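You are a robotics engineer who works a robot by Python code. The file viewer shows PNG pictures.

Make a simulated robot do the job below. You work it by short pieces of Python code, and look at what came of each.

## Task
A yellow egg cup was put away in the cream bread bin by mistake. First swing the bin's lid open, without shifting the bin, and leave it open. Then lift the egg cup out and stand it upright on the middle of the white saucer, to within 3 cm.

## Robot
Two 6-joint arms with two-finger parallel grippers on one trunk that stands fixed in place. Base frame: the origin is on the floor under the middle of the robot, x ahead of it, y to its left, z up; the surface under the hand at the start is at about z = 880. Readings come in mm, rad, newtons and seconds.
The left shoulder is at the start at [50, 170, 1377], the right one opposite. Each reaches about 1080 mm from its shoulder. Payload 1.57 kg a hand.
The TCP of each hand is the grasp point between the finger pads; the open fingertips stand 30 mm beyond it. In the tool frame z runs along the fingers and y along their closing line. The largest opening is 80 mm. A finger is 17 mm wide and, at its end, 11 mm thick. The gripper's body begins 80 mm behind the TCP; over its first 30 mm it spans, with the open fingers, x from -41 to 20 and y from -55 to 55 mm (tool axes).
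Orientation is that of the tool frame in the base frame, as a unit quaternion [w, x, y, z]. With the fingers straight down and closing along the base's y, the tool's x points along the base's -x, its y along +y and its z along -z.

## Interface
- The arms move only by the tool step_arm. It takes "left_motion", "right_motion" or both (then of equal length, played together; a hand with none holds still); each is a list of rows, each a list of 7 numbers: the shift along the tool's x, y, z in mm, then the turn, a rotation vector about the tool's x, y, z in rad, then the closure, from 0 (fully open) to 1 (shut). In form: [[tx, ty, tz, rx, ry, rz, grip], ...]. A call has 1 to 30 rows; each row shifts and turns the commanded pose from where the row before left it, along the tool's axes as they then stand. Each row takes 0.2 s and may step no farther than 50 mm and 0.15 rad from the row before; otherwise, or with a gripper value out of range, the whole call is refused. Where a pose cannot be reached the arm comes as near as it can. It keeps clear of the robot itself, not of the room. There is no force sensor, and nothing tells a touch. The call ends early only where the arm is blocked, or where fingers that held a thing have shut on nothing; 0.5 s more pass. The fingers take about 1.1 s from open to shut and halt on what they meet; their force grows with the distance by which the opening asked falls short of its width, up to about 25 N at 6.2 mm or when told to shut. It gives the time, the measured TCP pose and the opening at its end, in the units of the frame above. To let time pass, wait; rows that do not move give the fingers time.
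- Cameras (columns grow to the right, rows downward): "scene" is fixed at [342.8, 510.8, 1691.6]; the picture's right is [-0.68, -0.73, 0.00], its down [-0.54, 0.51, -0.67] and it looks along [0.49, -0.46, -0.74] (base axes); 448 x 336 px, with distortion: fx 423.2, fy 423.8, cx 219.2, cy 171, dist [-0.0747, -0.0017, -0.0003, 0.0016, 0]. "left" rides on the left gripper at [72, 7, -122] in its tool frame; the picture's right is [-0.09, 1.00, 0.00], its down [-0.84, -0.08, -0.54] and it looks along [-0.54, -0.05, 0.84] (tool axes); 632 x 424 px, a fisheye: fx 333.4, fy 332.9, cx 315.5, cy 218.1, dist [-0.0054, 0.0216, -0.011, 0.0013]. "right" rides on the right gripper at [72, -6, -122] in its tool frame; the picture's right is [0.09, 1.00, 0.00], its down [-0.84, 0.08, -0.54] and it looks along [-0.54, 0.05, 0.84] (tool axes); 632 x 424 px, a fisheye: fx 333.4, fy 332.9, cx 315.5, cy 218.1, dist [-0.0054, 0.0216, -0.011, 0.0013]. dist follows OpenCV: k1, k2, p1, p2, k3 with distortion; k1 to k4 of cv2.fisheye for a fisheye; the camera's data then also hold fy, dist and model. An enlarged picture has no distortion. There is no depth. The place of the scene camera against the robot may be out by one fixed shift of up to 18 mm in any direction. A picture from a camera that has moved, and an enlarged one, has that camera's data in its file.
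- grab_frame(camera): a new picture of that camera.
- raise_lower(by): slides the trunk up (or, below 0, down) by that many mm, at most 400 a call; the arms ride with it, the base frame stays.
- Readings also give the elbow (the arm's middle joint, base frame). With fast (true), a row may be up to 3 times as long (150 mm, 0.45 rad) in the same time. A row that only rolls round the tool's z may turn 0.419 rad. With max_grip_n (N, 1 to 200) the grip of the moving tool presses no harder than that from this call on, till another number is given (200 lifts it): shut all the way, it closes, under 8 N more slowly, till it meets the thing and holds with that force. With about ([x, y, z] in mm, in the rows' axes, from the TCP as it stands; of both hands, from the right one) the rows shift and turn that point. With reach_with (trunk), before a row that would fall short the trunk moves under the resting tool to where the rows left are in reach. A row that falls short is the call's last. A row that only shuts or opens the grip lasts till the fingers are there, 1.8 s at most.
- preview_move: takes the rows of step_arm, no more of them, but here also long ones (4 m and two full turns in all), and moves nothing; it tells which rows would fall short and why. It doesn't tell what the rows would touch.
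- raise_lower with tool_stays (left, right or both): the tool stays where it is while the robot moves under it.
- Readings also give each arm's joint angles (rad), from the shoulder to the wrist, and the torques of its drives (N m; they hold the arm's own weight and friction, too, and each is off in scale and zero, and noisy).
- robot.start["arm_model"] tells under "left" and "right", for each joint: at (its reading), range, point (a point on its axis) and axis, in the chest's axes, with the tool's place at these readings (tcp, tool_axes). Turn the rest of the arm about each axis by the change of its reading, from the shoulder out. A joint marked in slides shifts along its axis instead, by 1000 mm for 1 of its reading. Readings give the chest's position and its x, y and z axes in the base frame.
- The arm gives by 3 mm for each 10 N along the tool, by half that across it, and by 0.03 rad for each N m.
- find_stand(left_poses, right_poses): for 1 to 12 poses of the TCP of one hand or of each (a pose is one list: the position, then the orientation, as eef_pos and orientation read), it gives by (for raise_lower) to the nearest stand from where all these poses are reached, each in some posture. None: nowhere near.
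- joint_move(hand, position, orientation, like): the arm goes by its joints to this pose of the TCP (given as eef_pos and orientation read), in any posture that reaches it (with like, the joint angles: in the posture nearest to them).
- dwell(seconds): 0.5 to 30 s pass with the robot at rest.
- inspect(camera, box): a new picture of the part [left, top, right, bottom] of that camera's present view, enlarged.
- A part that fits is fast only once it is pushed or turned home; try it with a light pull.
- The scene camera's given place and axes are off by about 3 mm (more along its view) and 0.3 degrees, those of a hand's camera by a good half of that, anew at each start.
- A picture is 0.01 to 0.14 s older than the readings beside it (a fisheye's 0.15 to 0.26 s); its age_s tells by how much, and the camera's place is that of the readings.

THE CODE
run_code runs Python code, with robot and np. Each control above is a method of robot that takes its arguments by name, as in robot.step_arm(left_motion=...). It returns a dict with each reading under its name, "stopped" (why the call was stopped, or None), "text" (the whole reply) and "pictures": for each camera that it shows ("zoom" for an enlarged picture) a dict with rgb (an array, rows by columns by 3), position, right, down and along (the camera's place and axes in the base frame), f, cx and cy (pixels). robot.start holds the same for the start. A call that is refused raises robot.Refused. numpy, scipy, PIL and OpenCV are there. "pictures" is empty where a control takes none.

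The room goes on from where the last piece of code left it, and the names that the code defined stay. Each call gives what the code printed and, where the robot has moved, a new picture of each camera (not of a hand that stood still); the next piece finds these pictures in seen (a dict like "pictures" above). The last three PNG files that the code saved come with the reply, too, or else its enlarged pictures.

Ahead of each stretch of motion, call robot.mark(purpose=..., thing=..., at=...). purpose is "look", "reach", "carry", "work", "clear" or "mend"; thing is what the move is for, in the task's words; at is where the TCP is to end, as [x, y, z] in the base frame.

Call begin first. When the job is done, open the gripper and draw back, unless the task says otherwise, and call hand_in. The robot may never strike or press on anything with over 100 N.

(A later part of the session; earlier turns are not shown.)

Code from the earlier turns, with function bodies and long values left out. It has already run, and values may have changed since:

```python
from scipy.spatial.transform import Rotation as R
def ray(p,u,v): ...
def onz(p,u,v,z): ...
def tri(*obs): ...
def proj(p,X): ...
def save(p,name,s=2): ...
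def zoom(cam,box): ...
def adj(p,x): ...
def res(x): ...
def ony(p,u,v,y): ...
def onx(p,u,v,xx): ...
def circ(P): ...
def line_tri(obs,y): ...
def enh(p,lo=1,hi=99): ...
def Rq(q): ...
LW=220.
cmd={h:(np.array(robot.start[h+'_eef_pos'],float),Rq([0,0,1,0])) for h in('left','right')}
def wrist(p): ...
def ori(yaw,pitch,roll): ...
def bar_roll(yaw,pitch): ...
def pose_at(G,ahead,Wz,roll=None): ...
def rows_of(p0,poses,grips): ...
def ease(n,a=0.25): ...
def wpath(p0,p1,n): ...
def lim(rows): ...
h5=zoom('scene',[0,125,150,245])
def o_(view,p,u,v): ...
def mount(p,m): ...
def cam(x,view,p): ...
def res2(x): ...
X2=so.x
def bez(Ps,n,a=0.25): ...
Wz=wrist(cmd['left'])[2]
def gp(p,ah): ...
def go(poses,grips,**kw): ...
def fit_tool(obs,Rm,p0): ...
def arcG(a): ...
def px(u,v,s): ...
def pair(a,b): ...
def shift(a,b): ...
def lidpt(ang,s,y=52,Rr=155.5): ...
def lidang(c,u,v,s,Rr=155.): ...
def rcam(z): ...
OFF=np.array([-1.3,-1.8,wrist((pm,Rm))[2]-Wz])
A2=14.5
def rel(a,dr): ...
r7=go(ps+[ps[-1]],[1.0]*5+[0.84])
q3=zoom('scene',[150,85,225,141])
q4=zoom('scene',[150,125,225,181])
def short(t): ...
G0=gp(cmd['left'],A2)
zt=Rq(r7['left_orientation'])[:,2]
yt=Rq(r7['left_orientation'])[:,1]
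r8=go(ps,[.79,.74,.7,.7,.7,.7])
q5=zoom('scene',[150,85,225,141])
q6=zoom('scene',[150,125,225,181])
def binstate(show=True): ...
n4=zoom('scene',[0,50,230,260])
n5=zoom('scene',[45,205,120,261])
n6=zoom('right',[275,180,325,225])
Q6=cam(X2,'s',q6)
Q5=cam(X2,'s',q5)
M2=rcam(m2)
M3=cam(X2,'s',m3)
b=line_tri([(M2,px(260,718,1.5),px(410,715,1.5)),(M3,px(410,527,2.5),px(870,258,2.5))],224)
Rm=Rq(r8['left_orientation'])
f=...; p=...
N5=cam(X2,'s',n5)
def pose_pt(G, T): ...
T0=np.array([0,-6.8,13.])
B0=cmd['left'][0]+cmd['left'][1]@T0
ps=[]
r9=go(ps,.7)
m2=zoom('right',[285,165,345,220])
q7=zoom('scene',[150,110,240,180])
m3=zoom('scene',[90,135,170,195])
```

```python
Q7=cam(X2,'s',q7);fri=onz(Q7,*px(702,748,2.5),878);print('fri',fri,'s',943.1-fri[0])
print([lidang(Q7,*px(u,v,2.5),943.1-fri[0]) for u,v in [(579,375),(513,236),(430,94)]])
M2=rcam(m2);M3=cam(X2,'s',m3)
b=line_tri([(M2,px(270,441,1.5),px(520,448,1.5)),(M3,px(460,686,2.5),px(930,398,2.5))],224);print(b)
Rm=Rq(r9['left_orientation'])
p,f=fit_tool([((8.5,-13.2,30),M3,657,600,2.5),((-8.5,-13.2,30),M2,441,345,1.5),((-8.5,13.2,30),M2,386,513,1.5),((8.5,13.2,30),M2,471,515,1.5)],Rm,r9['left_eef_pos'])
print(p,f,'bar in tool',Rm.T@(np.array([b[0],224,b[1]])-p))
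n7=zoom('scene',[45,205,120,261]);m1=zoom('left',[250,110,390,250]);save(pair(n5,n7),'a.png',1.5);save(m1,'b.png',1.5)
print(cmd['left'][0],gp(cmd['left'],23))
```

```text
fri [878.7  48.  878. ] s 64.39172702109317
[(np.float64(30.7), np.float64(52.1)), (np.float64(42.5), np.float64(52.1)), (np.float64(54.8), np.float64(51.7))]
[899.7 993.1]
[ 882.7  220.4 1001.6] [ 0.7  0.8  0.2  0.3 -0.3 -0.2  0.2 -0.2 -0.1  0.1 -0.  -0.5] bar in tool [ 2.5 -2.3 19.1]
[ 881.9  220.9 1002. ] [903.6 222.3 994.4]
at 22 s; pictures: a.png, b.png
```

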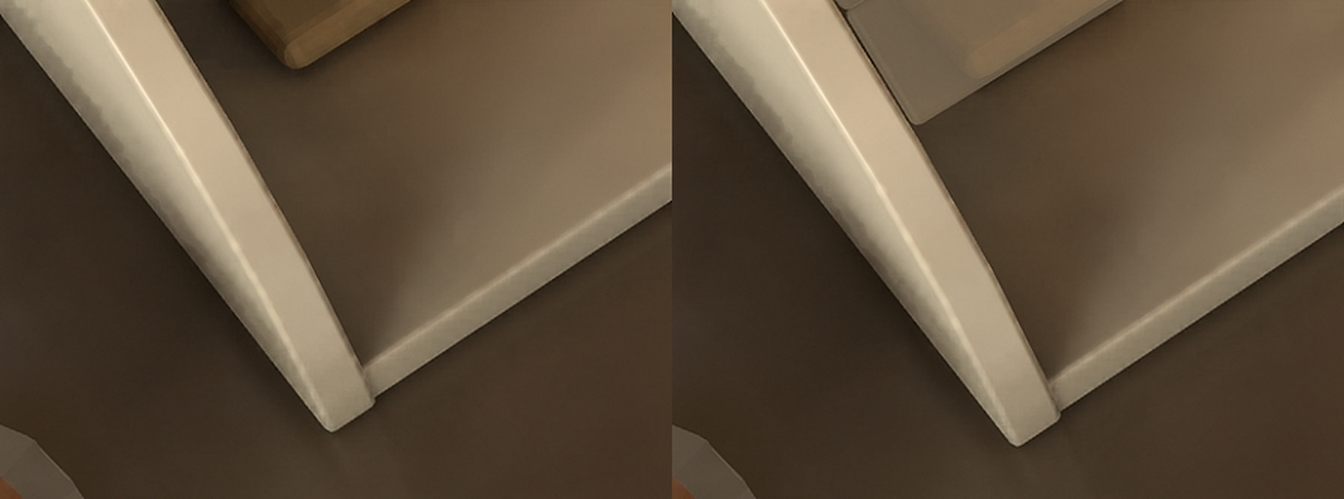

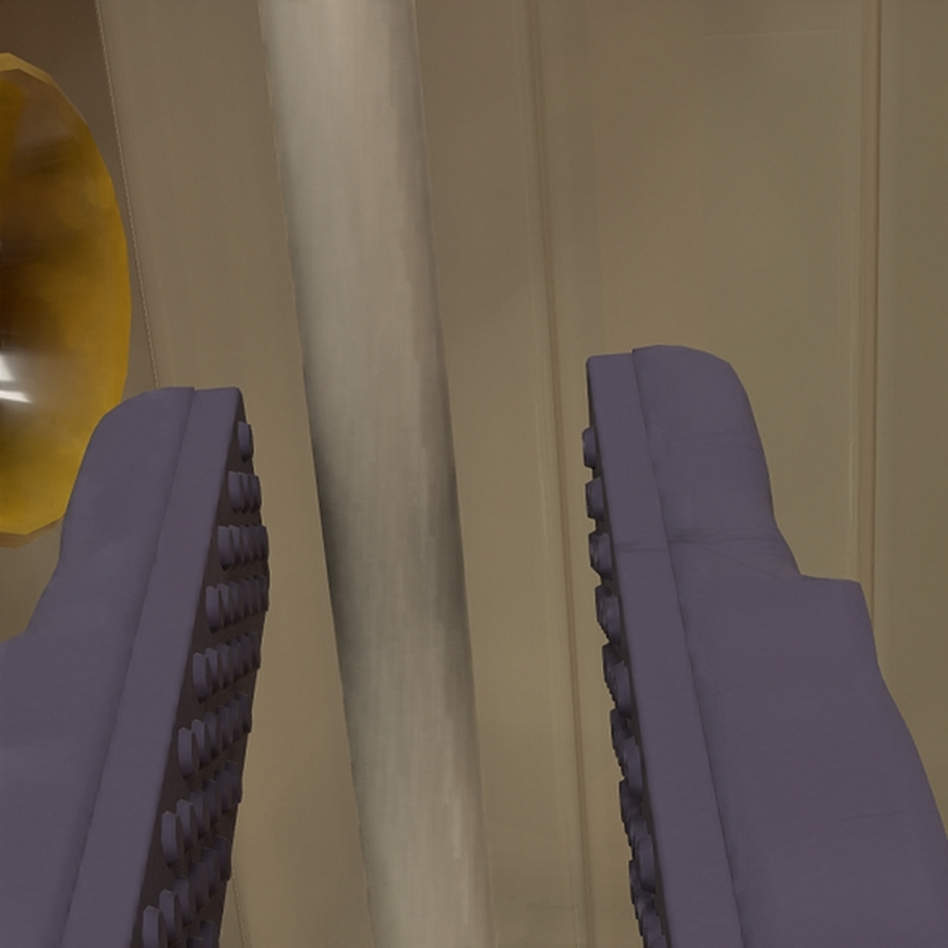

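```python
B0=cmd['left'][0]+cmd['left'][1]@np.array([0,-2.1,19.1]);A3=23.5
def yawed(p_,G,dy):
    Z=R.from_rotvec([0,0,dy]).as_matrix();return (G+Z@(p_[0]-G),Z@p_[1])
pg=pose_at(B0,A3,Wz)
PUSH=np.array([55.,0.7,0]);DY=np.radians(0.9)
ps=[yawed(pose_at(B0+PUSH*s,A3,Wz),B0+PUSH*s,DY*s) for s in ease(11,.3)]
robot.mark(purpose='mend',thing="bread bin",at=[float(a) for a in ps[-1][0]+OFF])
r10=go([pg,pg],[0.76,1.0],max_grip_n=20)
assert 5<r10['left_width']<12
r11=go(ps,1.0)
m2=zoom('right',[262,160,322,215]);q8=zoom('scene',[140,100,230,170]);m3=zoom('scene',[80,125,160,185]);n8=zoom('scene',[45,205,120,261])
save(enh(m2),'a.png',1.5);save(pair(q8,n8),'b.png',1.5);save(m3,'c.png',2.5)
```

```text
None t 23.4 pos [874.5, 221.4, 1002.7] exp [ 875.8  218.9 1003.5] w 9.4 drot [-0.7 -0.4 -2.7] 
 [0.061, 0.0, 0.11, 0.11, 0.002, -0.337, -1.59] [0.18, 0.0, 0.94, 1.21, 0.12, 0.89, -0.08] [0.4, 0.5, 1075.1]
None t 25.8 pos [930.3, 221.8, 1002.6] exp [ 930.8  219.3 1003.5] w 9.3 drot [-0.9 -0.6  0.5] 
 [0.054, 0.0, 0.138, 0.138, -0.054, -0.339, -1.534] [-0.19, -0.02, 3.73, 3.95, 0.18, 0.75, -0.09] [-0.1, 0.4, 1075.1]
at 26 s; pictures: scene, left, a.png, b.png, c.png
```

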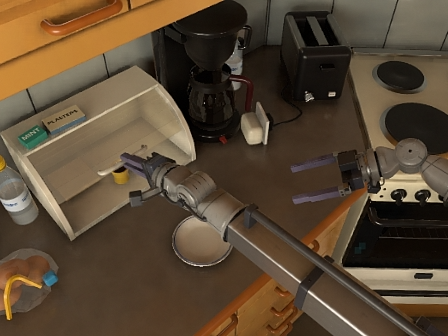

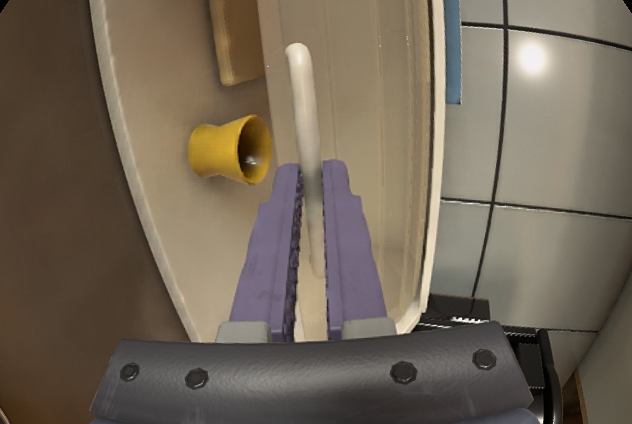

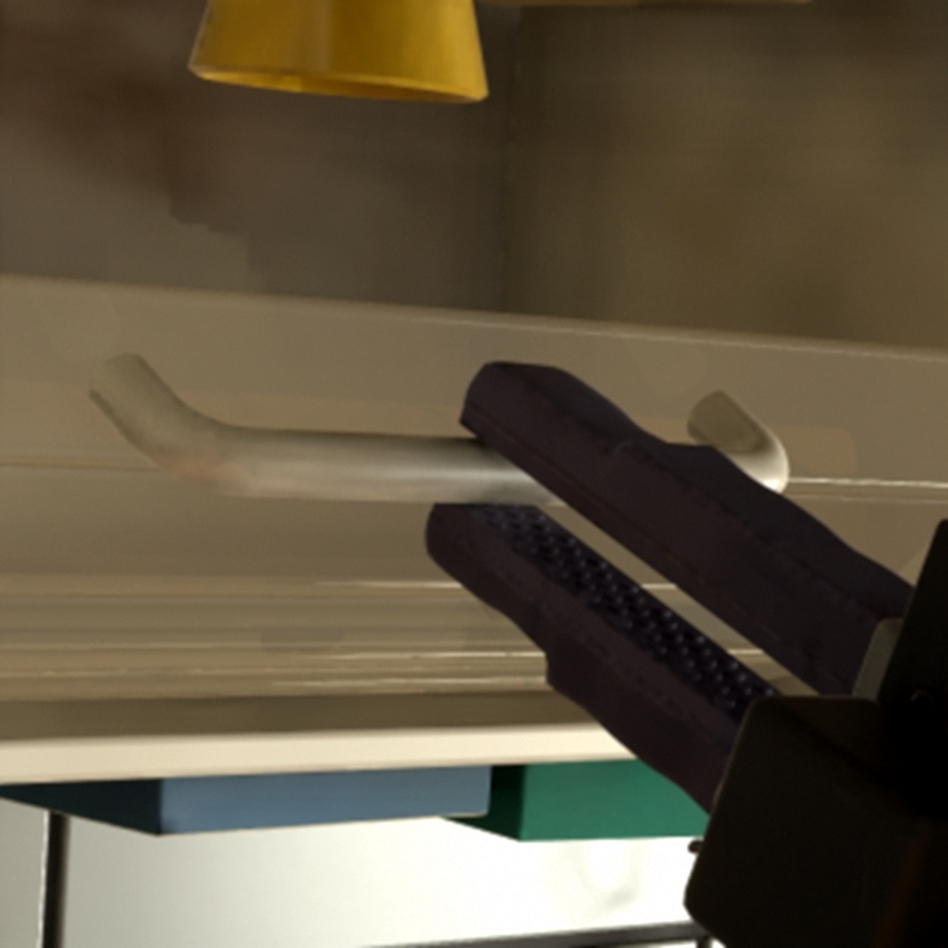

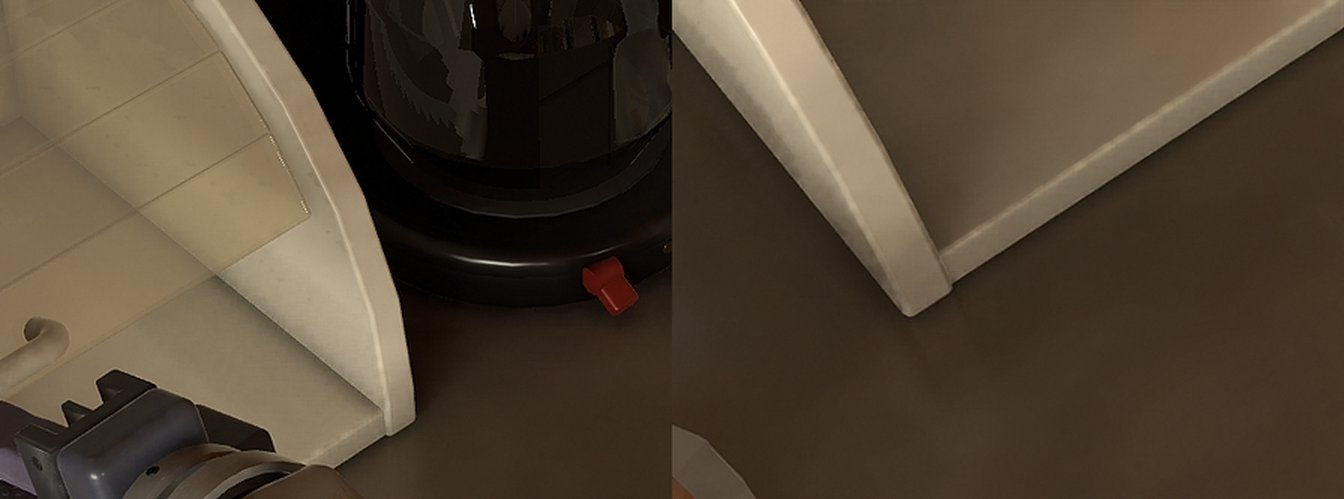

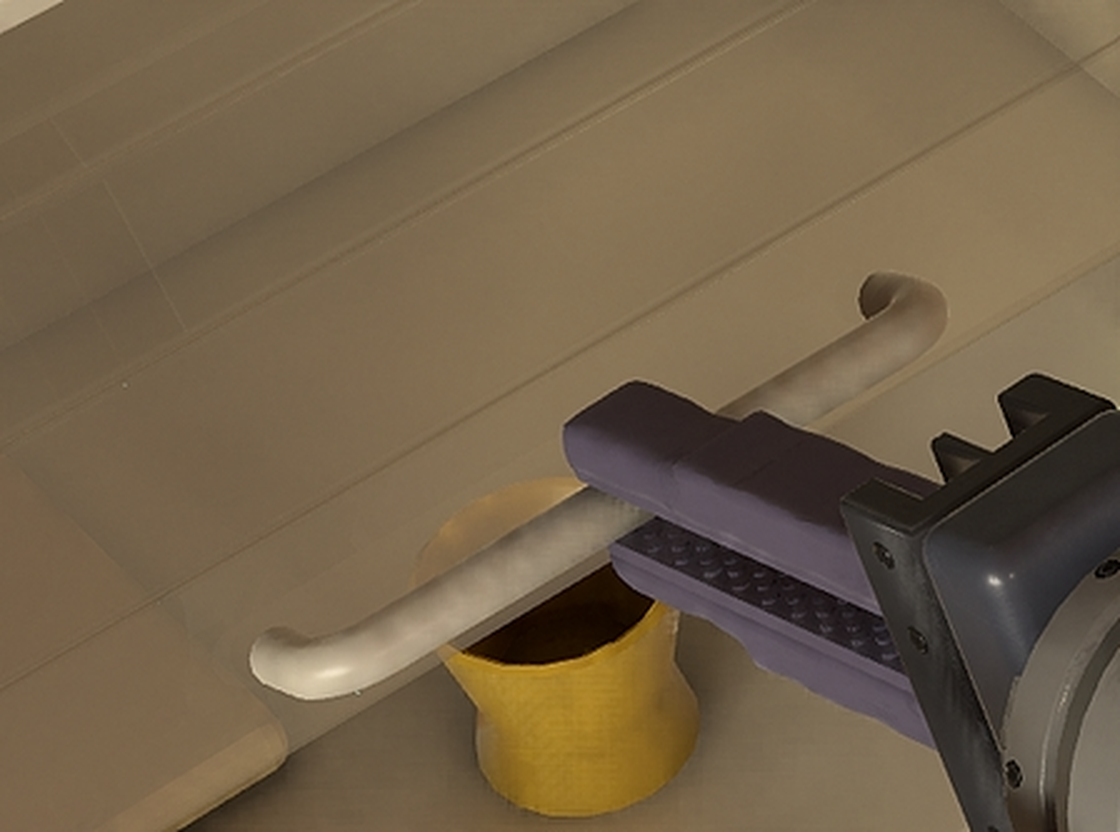

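```python
Q8=cam(X2,'s',q8);N8=cam(X2,'s',n8);H5=cam(X2,'s',h5)
fri=onz(Q8,*px(389,436,1.5),878);flo=onz(N8,*px(909-672,318,1.5),878);print('fri',fri,'s',943.1-fri[0],'flo',flo)
print(proj(H5,[943.6,410,878]))
print([lidang(Q8,*px(u,v,1.5),943.1-fri[0]) for u,v in [(311,216),(271,133),(221,50)]])
M2=rcam(m2);M3=cam(X2,'s',m3)
b=line_tri([(M2,px(270,463,1.5),px(460,470,1.5)),(M3,px(400,638,2.5),px(870,361,2.5))],223);print(b)
Rm=Rq(r11['left_orientation'])
p,f=fit_tool([((8.5,-5.8,30),M3,610,546,2.5),((-8.5,-5.8,30),M2,459,423,1.5),((-8.5,5.8,30),M2,436,504,1.5)],Rm,r11['left_eef_pos'])
print(p,f,'bar in tool',Rm.T@(np.array([b[0],223,b[1]])-p))
h5b=zoom('scene',[0,125,150,245])
u,v=proj(H5,[943.6,410,878])[0].astype(int)
save(np.hstack([h5['rgb'][v-50:v+20,u-35:u+35],h5b['rgb'][v-50:v+20,u-35:u+35]]),'a.png',8);print(u-35,v-50)
```

```text
fri [935.5  48.4 878. ] s 7.577859575844059 flo [934.7 411.  878. ]
[[211.7 311.5]]
[(np.float64(30.5), np.float64(53.1)), (np.float64(42.5), np.float64(53.1)), (np.float64(54.7), np.float64(53.1))]
[954.2 993.2]
[ 929.7  220.7 1002.1] [ 0.9  1.1  0.4 -0.2  0.3 -0.5  0.9 -1.  -0.7] bar in tool [ 0.5 -0.3 26.2]
176 261
at 26 s; pictures: a.png
```

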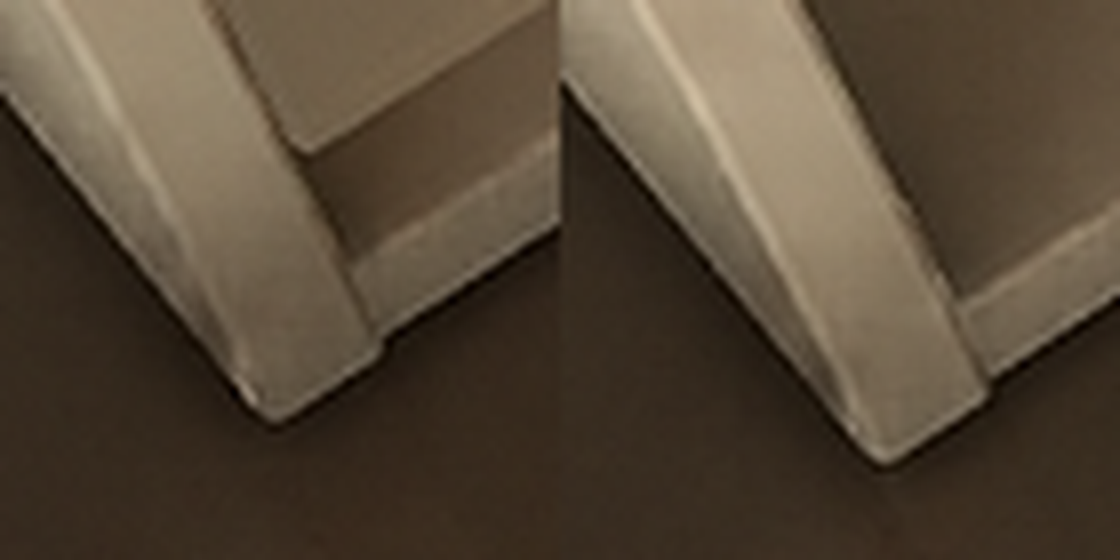

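```python
A3=24.5;B0=gp(cmd['left'],A3);b0=np.radians(34.6);db=np.radians(12.6)
Gs=[B0+rel(b0+db*s,0.4*s) for s in ease(7,.35)]
ps=[yawed(pose_at(g,A3,Wz),g,DY) for g in Gs]
robot.mark(purpose='work',thing="bread bin's lid",at=[float(a) for a in ps[-1][0]+OFF])
r12=go(ps,1.0,max_grip_n=10)
m2=zoom('right',[255,170,315,225]);q9=zoom('scene',[140,100,230,170]);m3=zoom('scene',[70,115,150,175]);n9=zoom('scene',[45,205,120,261])
save(enh(m2),'a.png',1.5);save(pair(q9,n9),'b.png',1.5);save(m3,'c.png',2.5)
```

```text
None t 27.5 pos [957.0, 222.8, 1027.4] exp [ 954.9  219.3 1030. ] w 9.8 drot [ 6.1 -0.8  0.1] 
 [0.052, 0.0, 0.147, 0.147, -0.079, -0.216, -1.503] [-0.53, 0.0, 2.39, 2.51, 0.24, 1.4, 0.01] [0.4, 0.7, 1075.1]
at 27 s; pictures: scene, left, a.png, b.png, c.png
```

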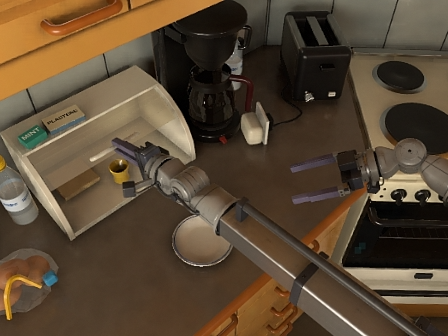

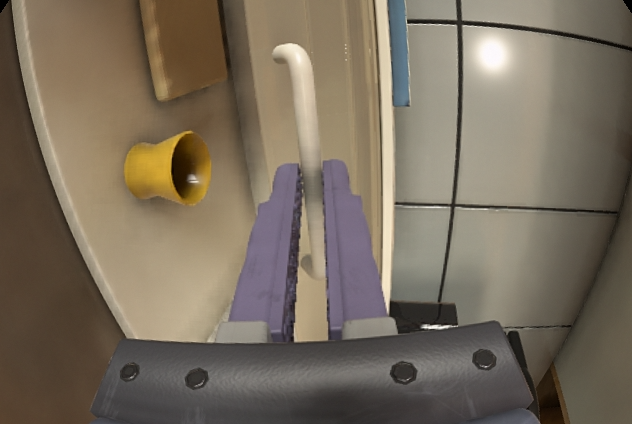

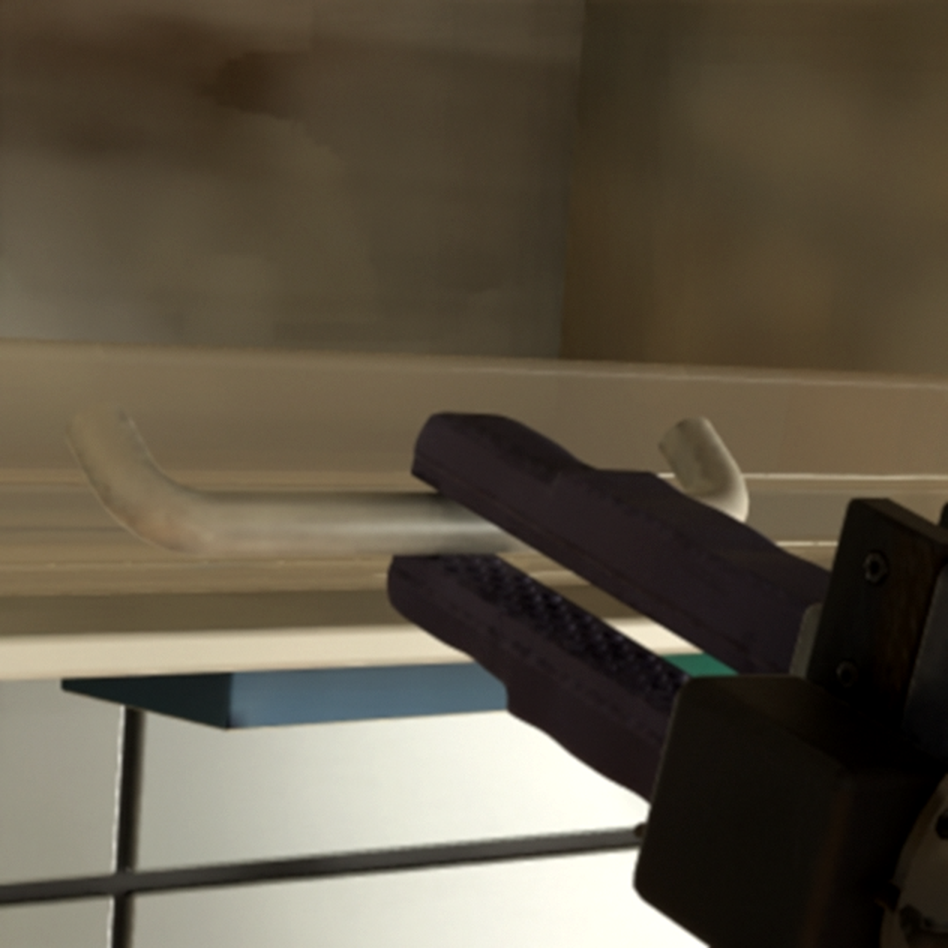

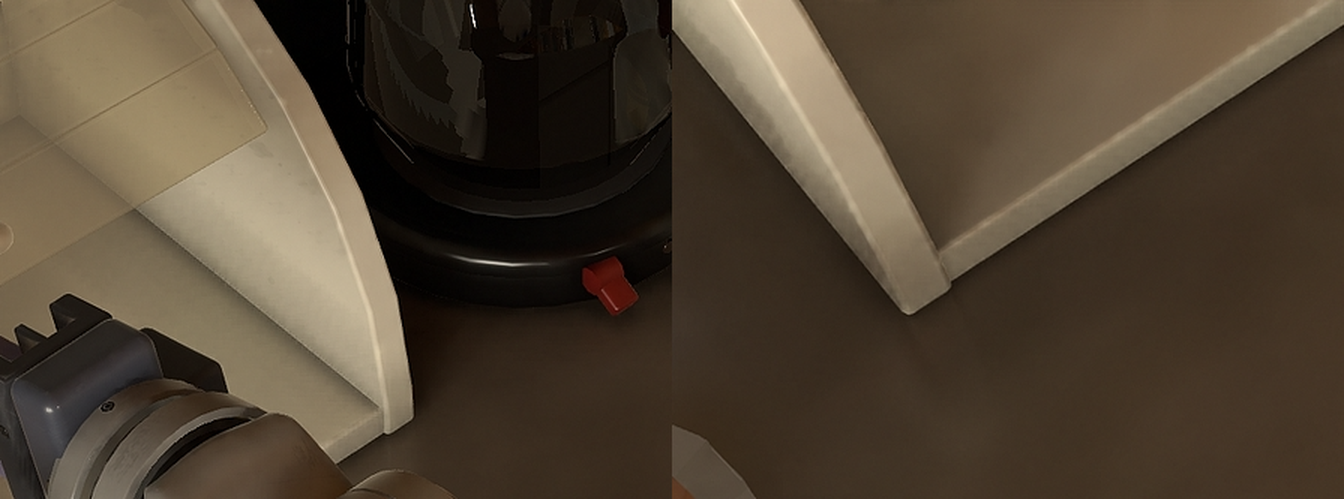

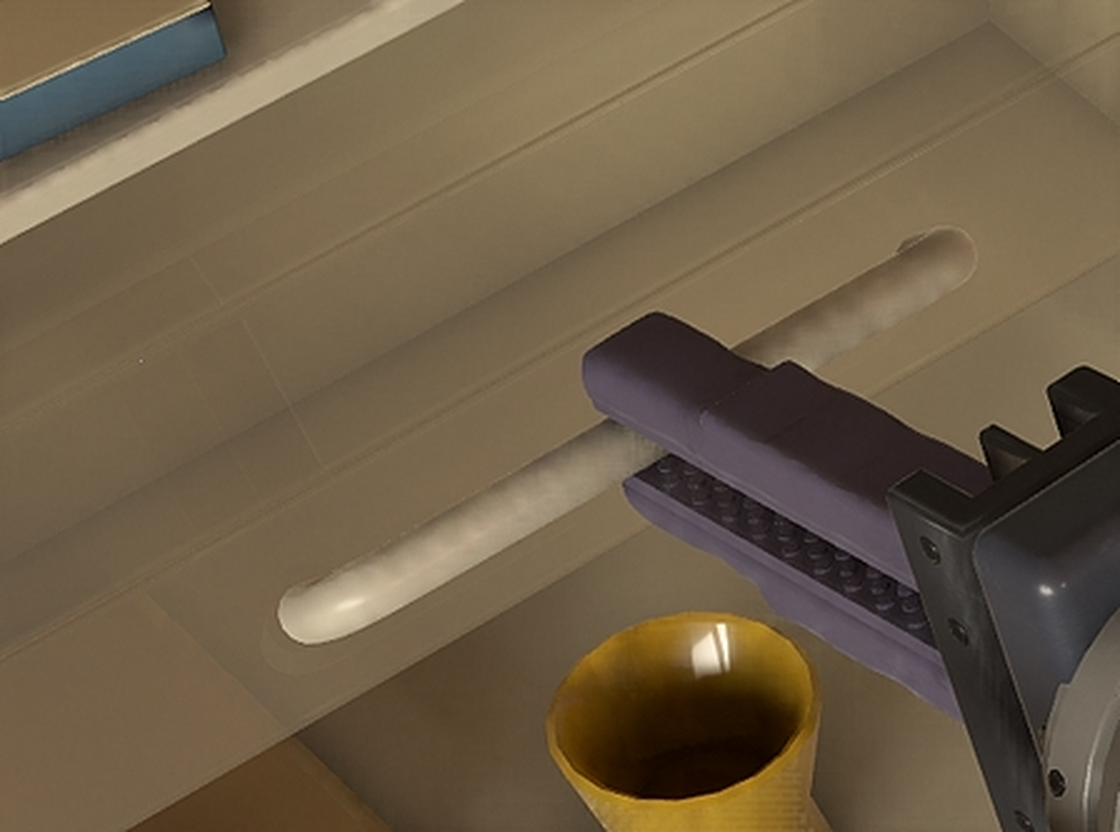

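```python
fri=onz(Q8,*px(387,434,1.5),878);flo=onz(N8,*px(908-672,316,1.5),878);sR=943.1-fri[0];print('fri',fri,'s',sR,'flo',flo)
print([lidang(Q8,*px(u,v,1.5),sR) for u,v in [(267,131),(217,47)]])
M2=rcam(m2);M3=cam(X2,'s',m3)
b=line_tri([(M2,px(230,522,1.5),px(420,524,1.5)),(M3,px(400,570,2.5),px(890,292,2.5))],223);print(b)
Rm=Rq(r12['left_orientation'])
p,f=fit_tool([((8.5,-5.8,30),M3,623,483,2.5),((-8.5,-5.8,30),M2,411,474,1.5),((-8.5,5.8,30),M2,394,557,1.5)],Rm,r12['left_eef_pos'])
print(p,f,'bar in tool',Rm.T@(np.array([b[0],223,b[1]])-p))
print('cup',onz(M3,*px(683,706,2.5),934))
c1=zoom('left',[105,105,235,235]);c2=zoom('right',[245,115,305,170]);save(c1,'a.png',1.5);save(c2,'b.png',1.5)
```

```text
fri [936.8  48.3 878. ] s 6.307088040310646 flo [935.4 410.8 878. ]
[(np.float64(42.6), np.float64(53.6)), (np.float64(55.0), np.float64(53.4))]
[ 982.2 1021.2]
[ 955.6  221.1 1026.3] [ 1.   1.2  0.5 -0.3  0.5 -0.5  1.1 -1.2 -0.7] bar in tool [-0.   0.9 27.1]
cup [1004.1  222.8  934. ]
at 27 s; pictures: a.png, b.png
```

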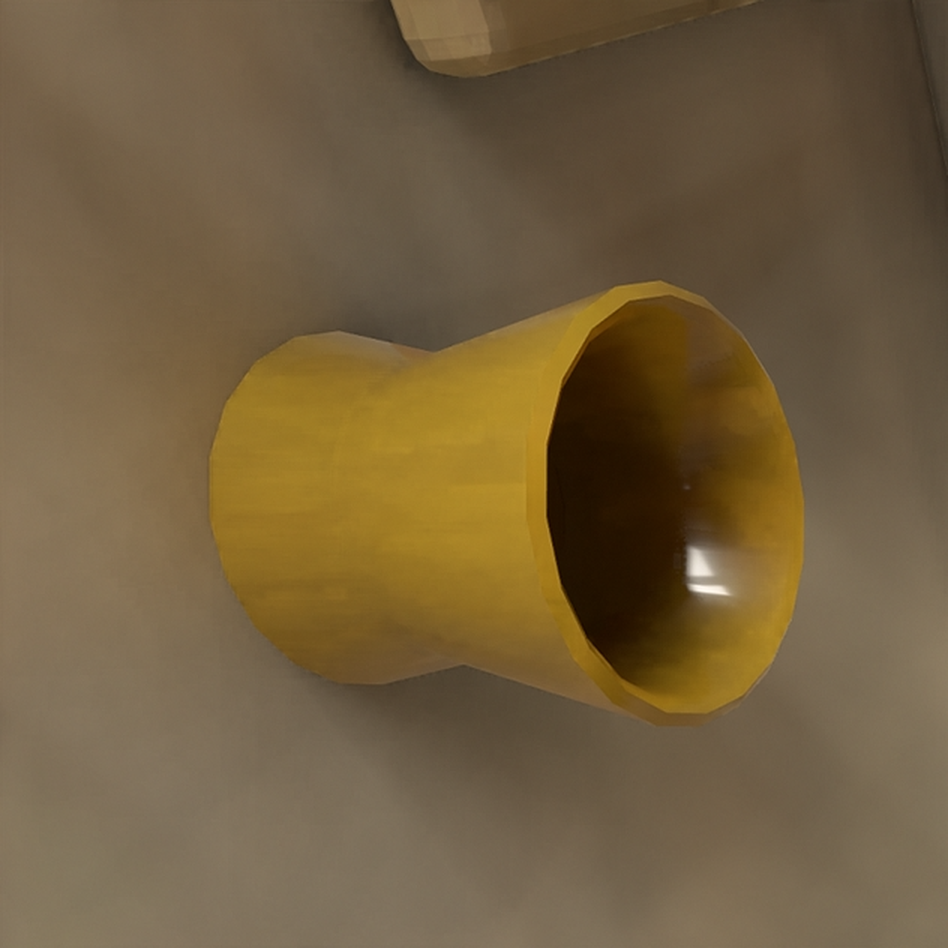

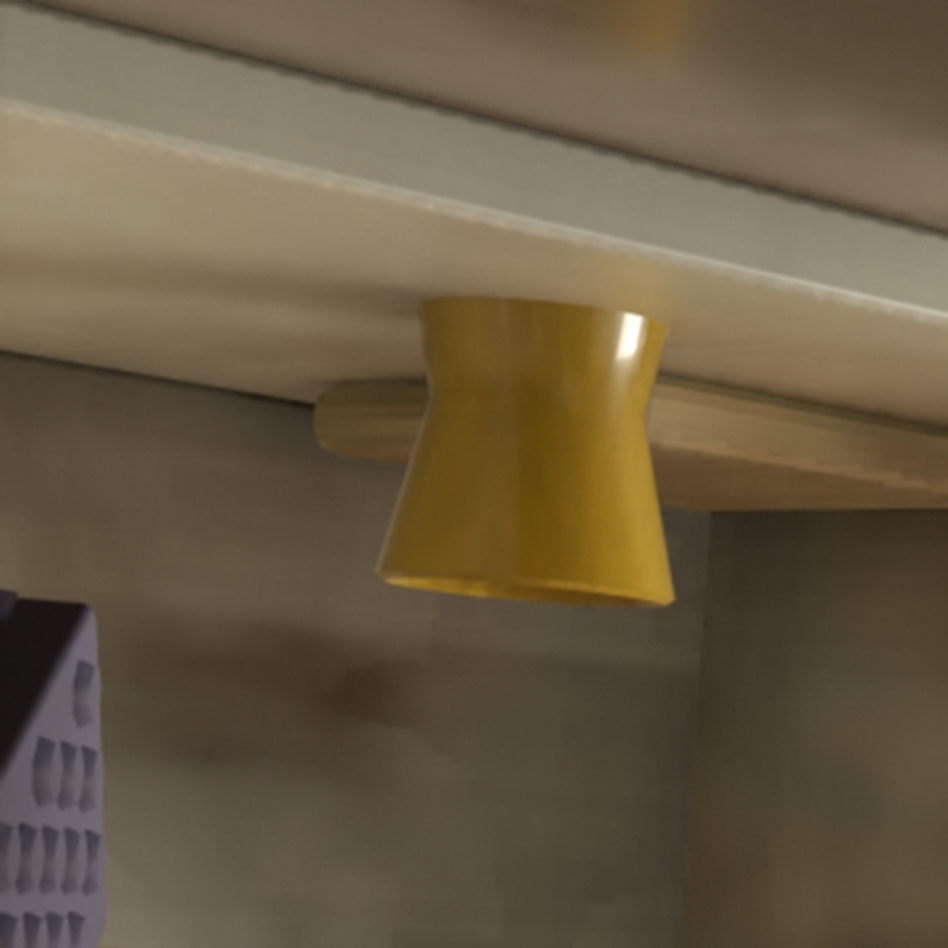

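```python
print(tri((M3,*px(683,706,2.5)),(rcam(c2),*px(525,590,1.5)),(cam(X2,'l2',c1),*px(666,499,1.5))))
OFF=np.array([-1.2,-0.3,0.5]);AC=14.
G0=gp(cmd['left'],AC);zt=cmd['left'][1][:,2]
Gpre=np.array([950,220,953.])-OFF
n=14;path=bez([G0,G0-62*zt,[905,218,980],Gpre],n,.3)
ss=np.r_[0,0,ease(n-2,.25)]
ps=[]
for g,s in zip(path,ss):
    yaw=np.arctan2(g[1]-170,g[0]-50);pit=np.arcsin((Wz-g[2])/(LW+AC))
    ps.append(yawed(pose_at(g,AC,Wz,roll=bar_roll(yaw,pit)*(1-s)),g,DY*(1-s)))
print(lim(rows_of(cmd['left'],ps,0)))
if lim(rows_of(cmd['left'],ps,0))[1]>0.148:
    n=17;path=bez([G0,G0-62*zt,[905,218,980],Gpre],n,.2);ss=np.r_[0,0,ease(n-2,.22)];ps=[]
    for g,s in zip(path,ss):
        yaw=np.arctan2(g[1]-170,g[0]-50);pit=np.arcsin((Wz-g[2])/(LW+AC))
        ps.append(yawed(pose_at(g,AC,Wz,roll=bar_roll(yaw,pit)*(1-s)),g,DY*(1-s)))
gr=0.74+(0.15-0.74)*np.clip((np.arange(n)-4)/(n-7),0,1)
print(lim(rows_of(cmd['left'],ps,0)));print(np.c_[path,ss*90,80*(1-gr)])
print(robot.preview_move(left_motion=rows_of(cmd['left'],ps,gr))['text'])
robot.mark(purpose='clear',thing="bread bin's lid",at=[float(a) for a in cmd['left'][0]+OFF])
r13=go([cmd['left']],0.74)
m1=zoom('left',[250,110,390,250]);m2=zoom('right',[255,170,315,225]);save(m1,'a.png',1);save(enh(m2),'b.png',1)
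```

```text
(array([1004.7,  224. ,  935.7]), [1.8, 0.6, 1.7])
(np.float64(12.469816781811096), np.float64(0.1833955380600112))
(np.float64(9.080798179220666), np.float64(0.1401509156566833))
[[ 968.6  222.  1025.3    0.    20.8]
 [ 964.6  221.7 1026.     0.    20.8]
 [ 958.   221.2 1026.7    1.2   20.8]
 [ 949.   220.6 1026.7    4.7   20.8]
 [ 940.1  220.  1025.    10.5   20.8]
 [ 931.9  219.4 1021.3   18.1   25.5]
 [ 925.3  219.  1015.1   25.8   30.2]
 [ 921.3  218.7 1007.    33.5   35. ]
 [ 920.1  218.6  998.    41.2   39.7]
 [ 921.3  218.7  989.    48.8   44.4]
 [ 924.4  218.9  980.5   56.5   49.1]
 [ 929.   219.1  972.7   64.2   53.8]
 [ 934.7  219.5  965.6   71.9   58.6]
 [ 941.4  219.8  959.4   79.5   63.3]
 [ 946.7  220.1  955.4   85.3   68. ]
 [ 950.1  220.2  953.2   88.8   68. ]
 [ 951.2  220.3  952.5   90.    68. ]]
every row is in reach
None t 28.2 pos [957.6, 222.7, 1028.2] exp [ 955.   220.8 1028.4] w 20.6 drot [ 4.1 -2.8  0.2] 
 [0.052, 0.0, 0.147, 0.147, -0.077, -0.215, -1.503] [0.23, -0.01, -0.41, -0.1, -0.05, 0.94, -0.02] [0.6, 0.5, 1075.1]
at 28 s; pictures: scene, left, a.png, b.png
```

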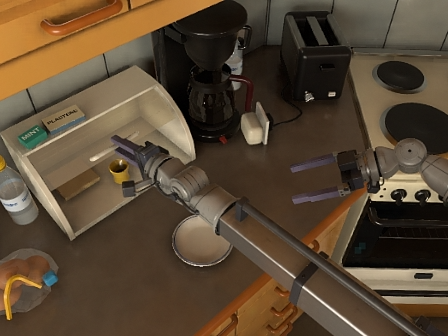

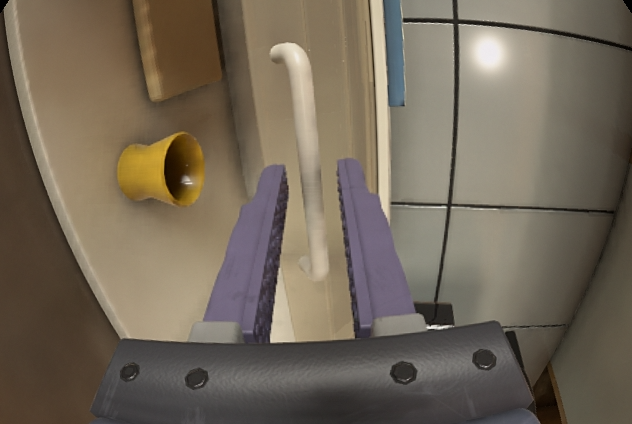

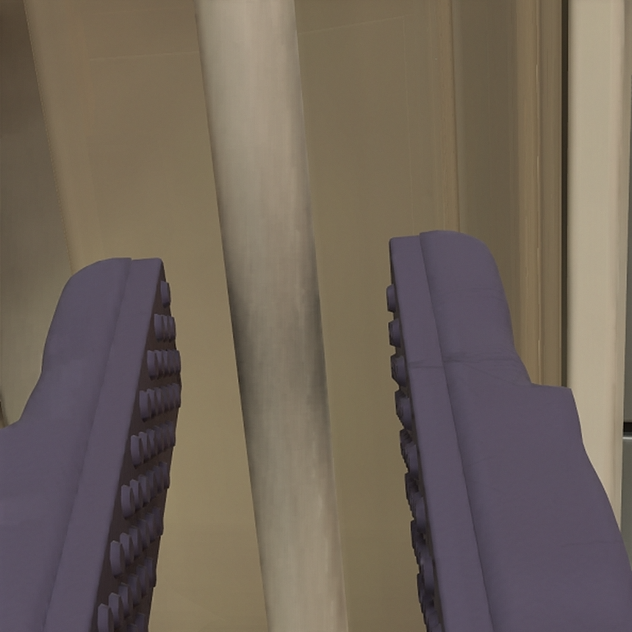

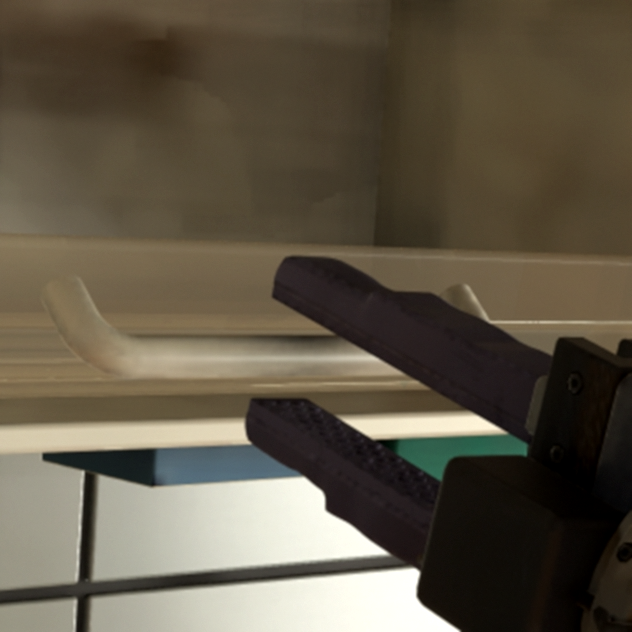

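```python
Gc=np.array([1004.5,223.5,928.])
robot.mark(purpose='reach',thing="yellow egg cup",at=[float(a) for a in pose_at(Gc-OFF,AC,Wz,roll=0)[0]+OFF])
r14=go(ps,gr)
m1=zoom('left',[210,90,420,260]);m2=zoom('right',[245,110,355,220]);m3=zoom('scene',[70,115,170,195])
save(m1,'a.png',1.5);save(enh(m2),'b.png',1.5);save(m3,'c.png',2.5)
```

```text
None t 31.9 pos [938.6, 220.7, 959.9] exp [938.1 219.3 960.3] w 67.5 drot [ 1.2  1.8 -4.5] 
 [0.058, 0.0, 0.15, 0.15, 0.005, -0.546, 0.0] [-0.27, -0.03, -0.39, -0.05, -0.07, 0.8, 0.01] [0.6, 0.5, 1075.1]
at 32 s; pictures: scene, left, a.png, b.png, c.png
```

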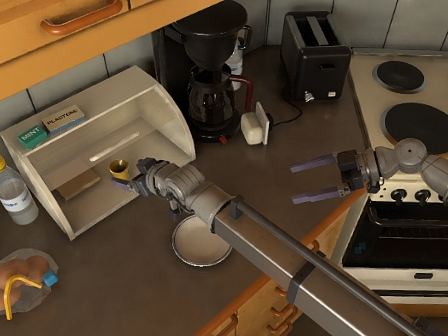

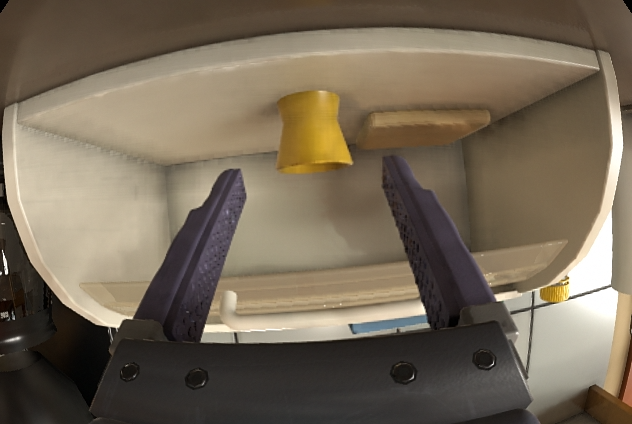

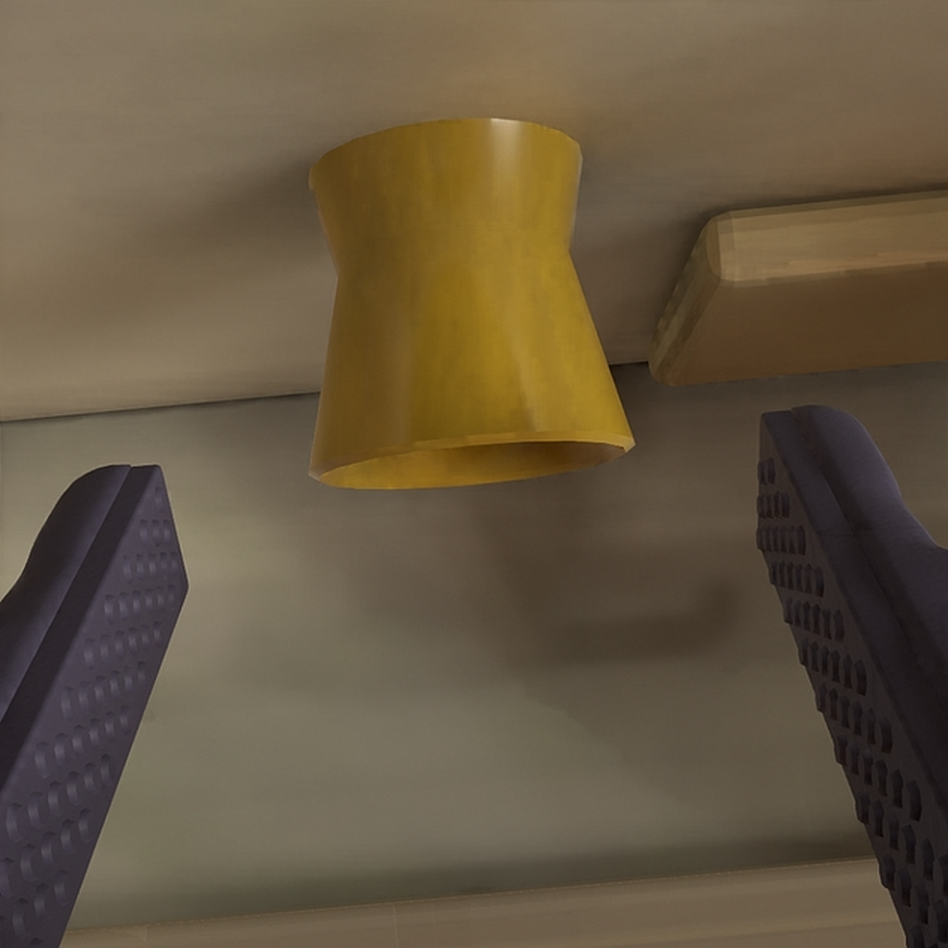

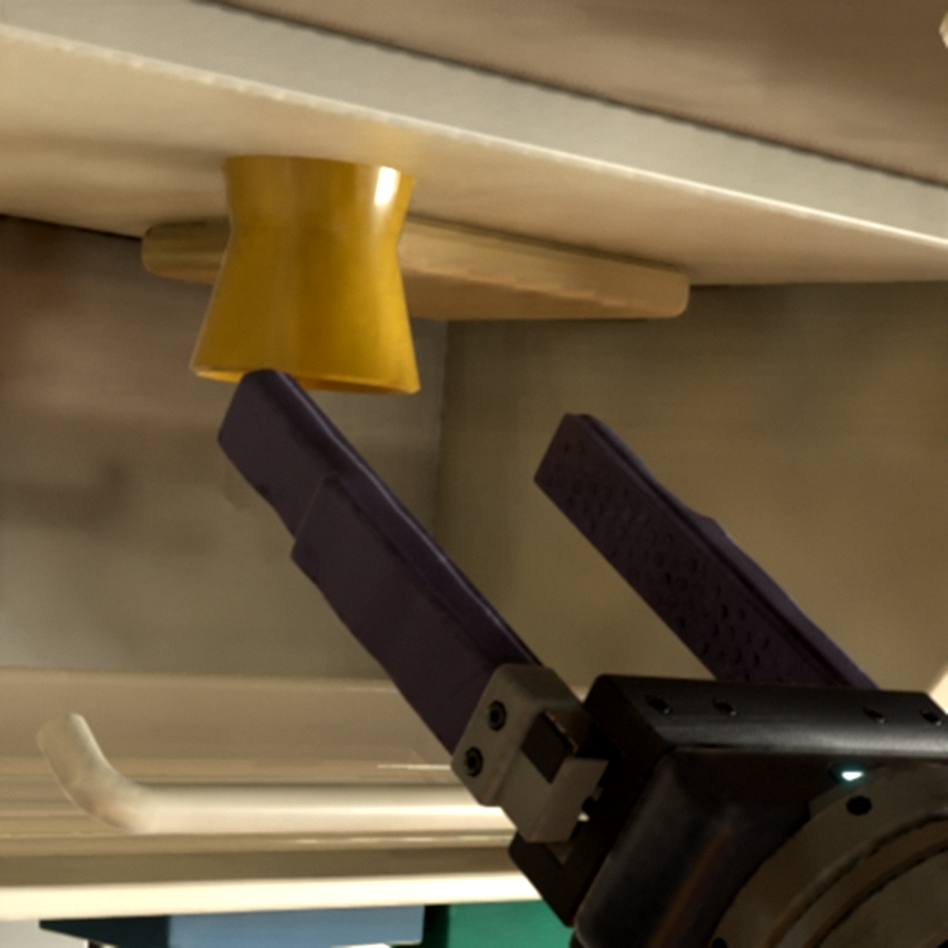

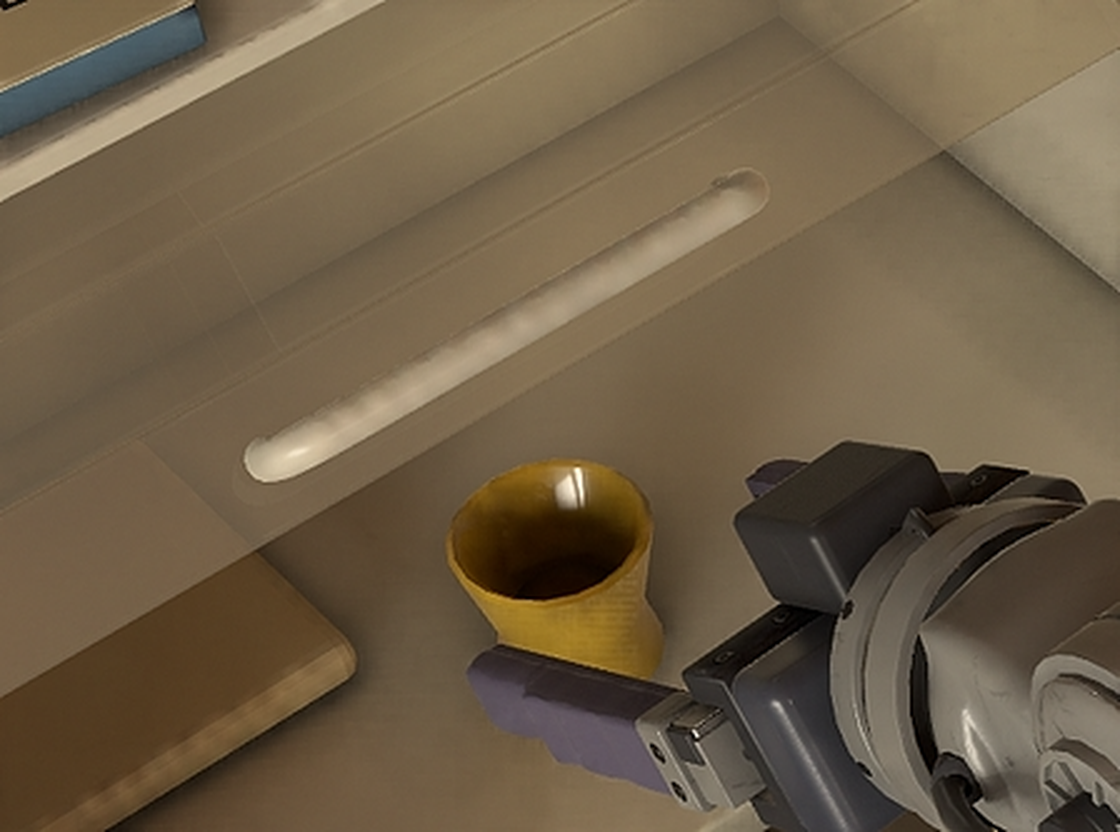

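```python
M1=cam(X2,'l2',m1);M2=rcam(m2);M3=cam(X2,'s',m3)
cup,e=tri((M1,*px(472,460,1.5)),(M2,*px(305,379,1.5)),(M3,*px(550,529,2.5)));print('rim',cup,e)
foot,e=tri((M1,*px(446,166,1.5)),(M2,*px(319,171,1.5)));print('foot',foot,e)
print('rim L/R',onx(M1,*px(308,474,1.5),cup[0]),onx(M1,*px(636,445,1.5),cup[0]))
Rm=Rq(r14['left_orientation'])
p,f=fit_tool([((-8.5,34.8,30),M3,497,646,2.5),((-8.5,34.8,30),M2,534,481,1.5),((8.5,34.8,30),M2,566,414,1.5)],Rm,r14['left_eef_pos']);print(p,f,p-cmd['left'][0],np.array(r14['left_eef_pos'])-cmd['left'][0])
OFF=0.5*(p+np.array(r14['left_eef_pos']))-cmd['left'][0];OFF[1]=r14['left_eef_pos'][1]-cmd['left'][0][1]
ycup=onx(M1,*px(472,460,1.5),cup[0])[1]
Gc=np.array([cup[0],ycup,cup[2]-6]);print(Gc,OFF)
pg=pose_at(Gc-OFF,AC,Wz,roll=0);print('body corner',pg[0]+OFF+pg[1]@[-41,0,-80])
assert np.linalg.norm(Gc-[1004.5,223.5,928])<5 and np.linalg.norm(OFF)<4
G0=gp(cmd['left'],AC)
r15=go([pose_at(G0+(Gc-OFF-G0)*s,AC,Wz,roll=0) for s in ease(7,.4)],0.15)
m1=zoom('left',[210,90,420,260]);m2=zoom('right',[235,110,345,220]);m3=zoom('scene',[70,115,170,195])
save(m1,'a.png',1.5);save(enh(m2),'b.png',1.5);save(m3,'c.png',2.5)
```

```text
rim [1003.6  223.4  935.1] [1.0, 0.8, 0.6]
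foot [1003.6  223.4  892.5] [1.0, 1.0]
rim L/R [1003.6  200.1  934.8] [1003.6  248.5  934. ]
[939.8 220.8 961.2] [ 0.9  1.3  0.3  0.1 -0.2 -0.6  0.5 -0.6 -0.7] [0.5 1.2 1.4] [-0.7  1.1  0.1]
[1003.6  224.3  929.1] [-0.1  1.1  0.8]
body corner [ 955.7  221.6 1019.7]
None t 33.8 pos [990.9, 223.3, 939.2] exp [992.7 223.7 937.8] w 67.5 drot [ 0.4 -2.8 -4.4] 
 [0.056, 0.0, 0.185, 0.185, 0.003, -0.67, 0.0] [0.2, -0.02, -0.43, -0.09, -0.02, 0.76, -0.01] [0.7, 0.5, 1075.1]
at 34 s; pictures: scene, left, a.png, b.png, c.png
```

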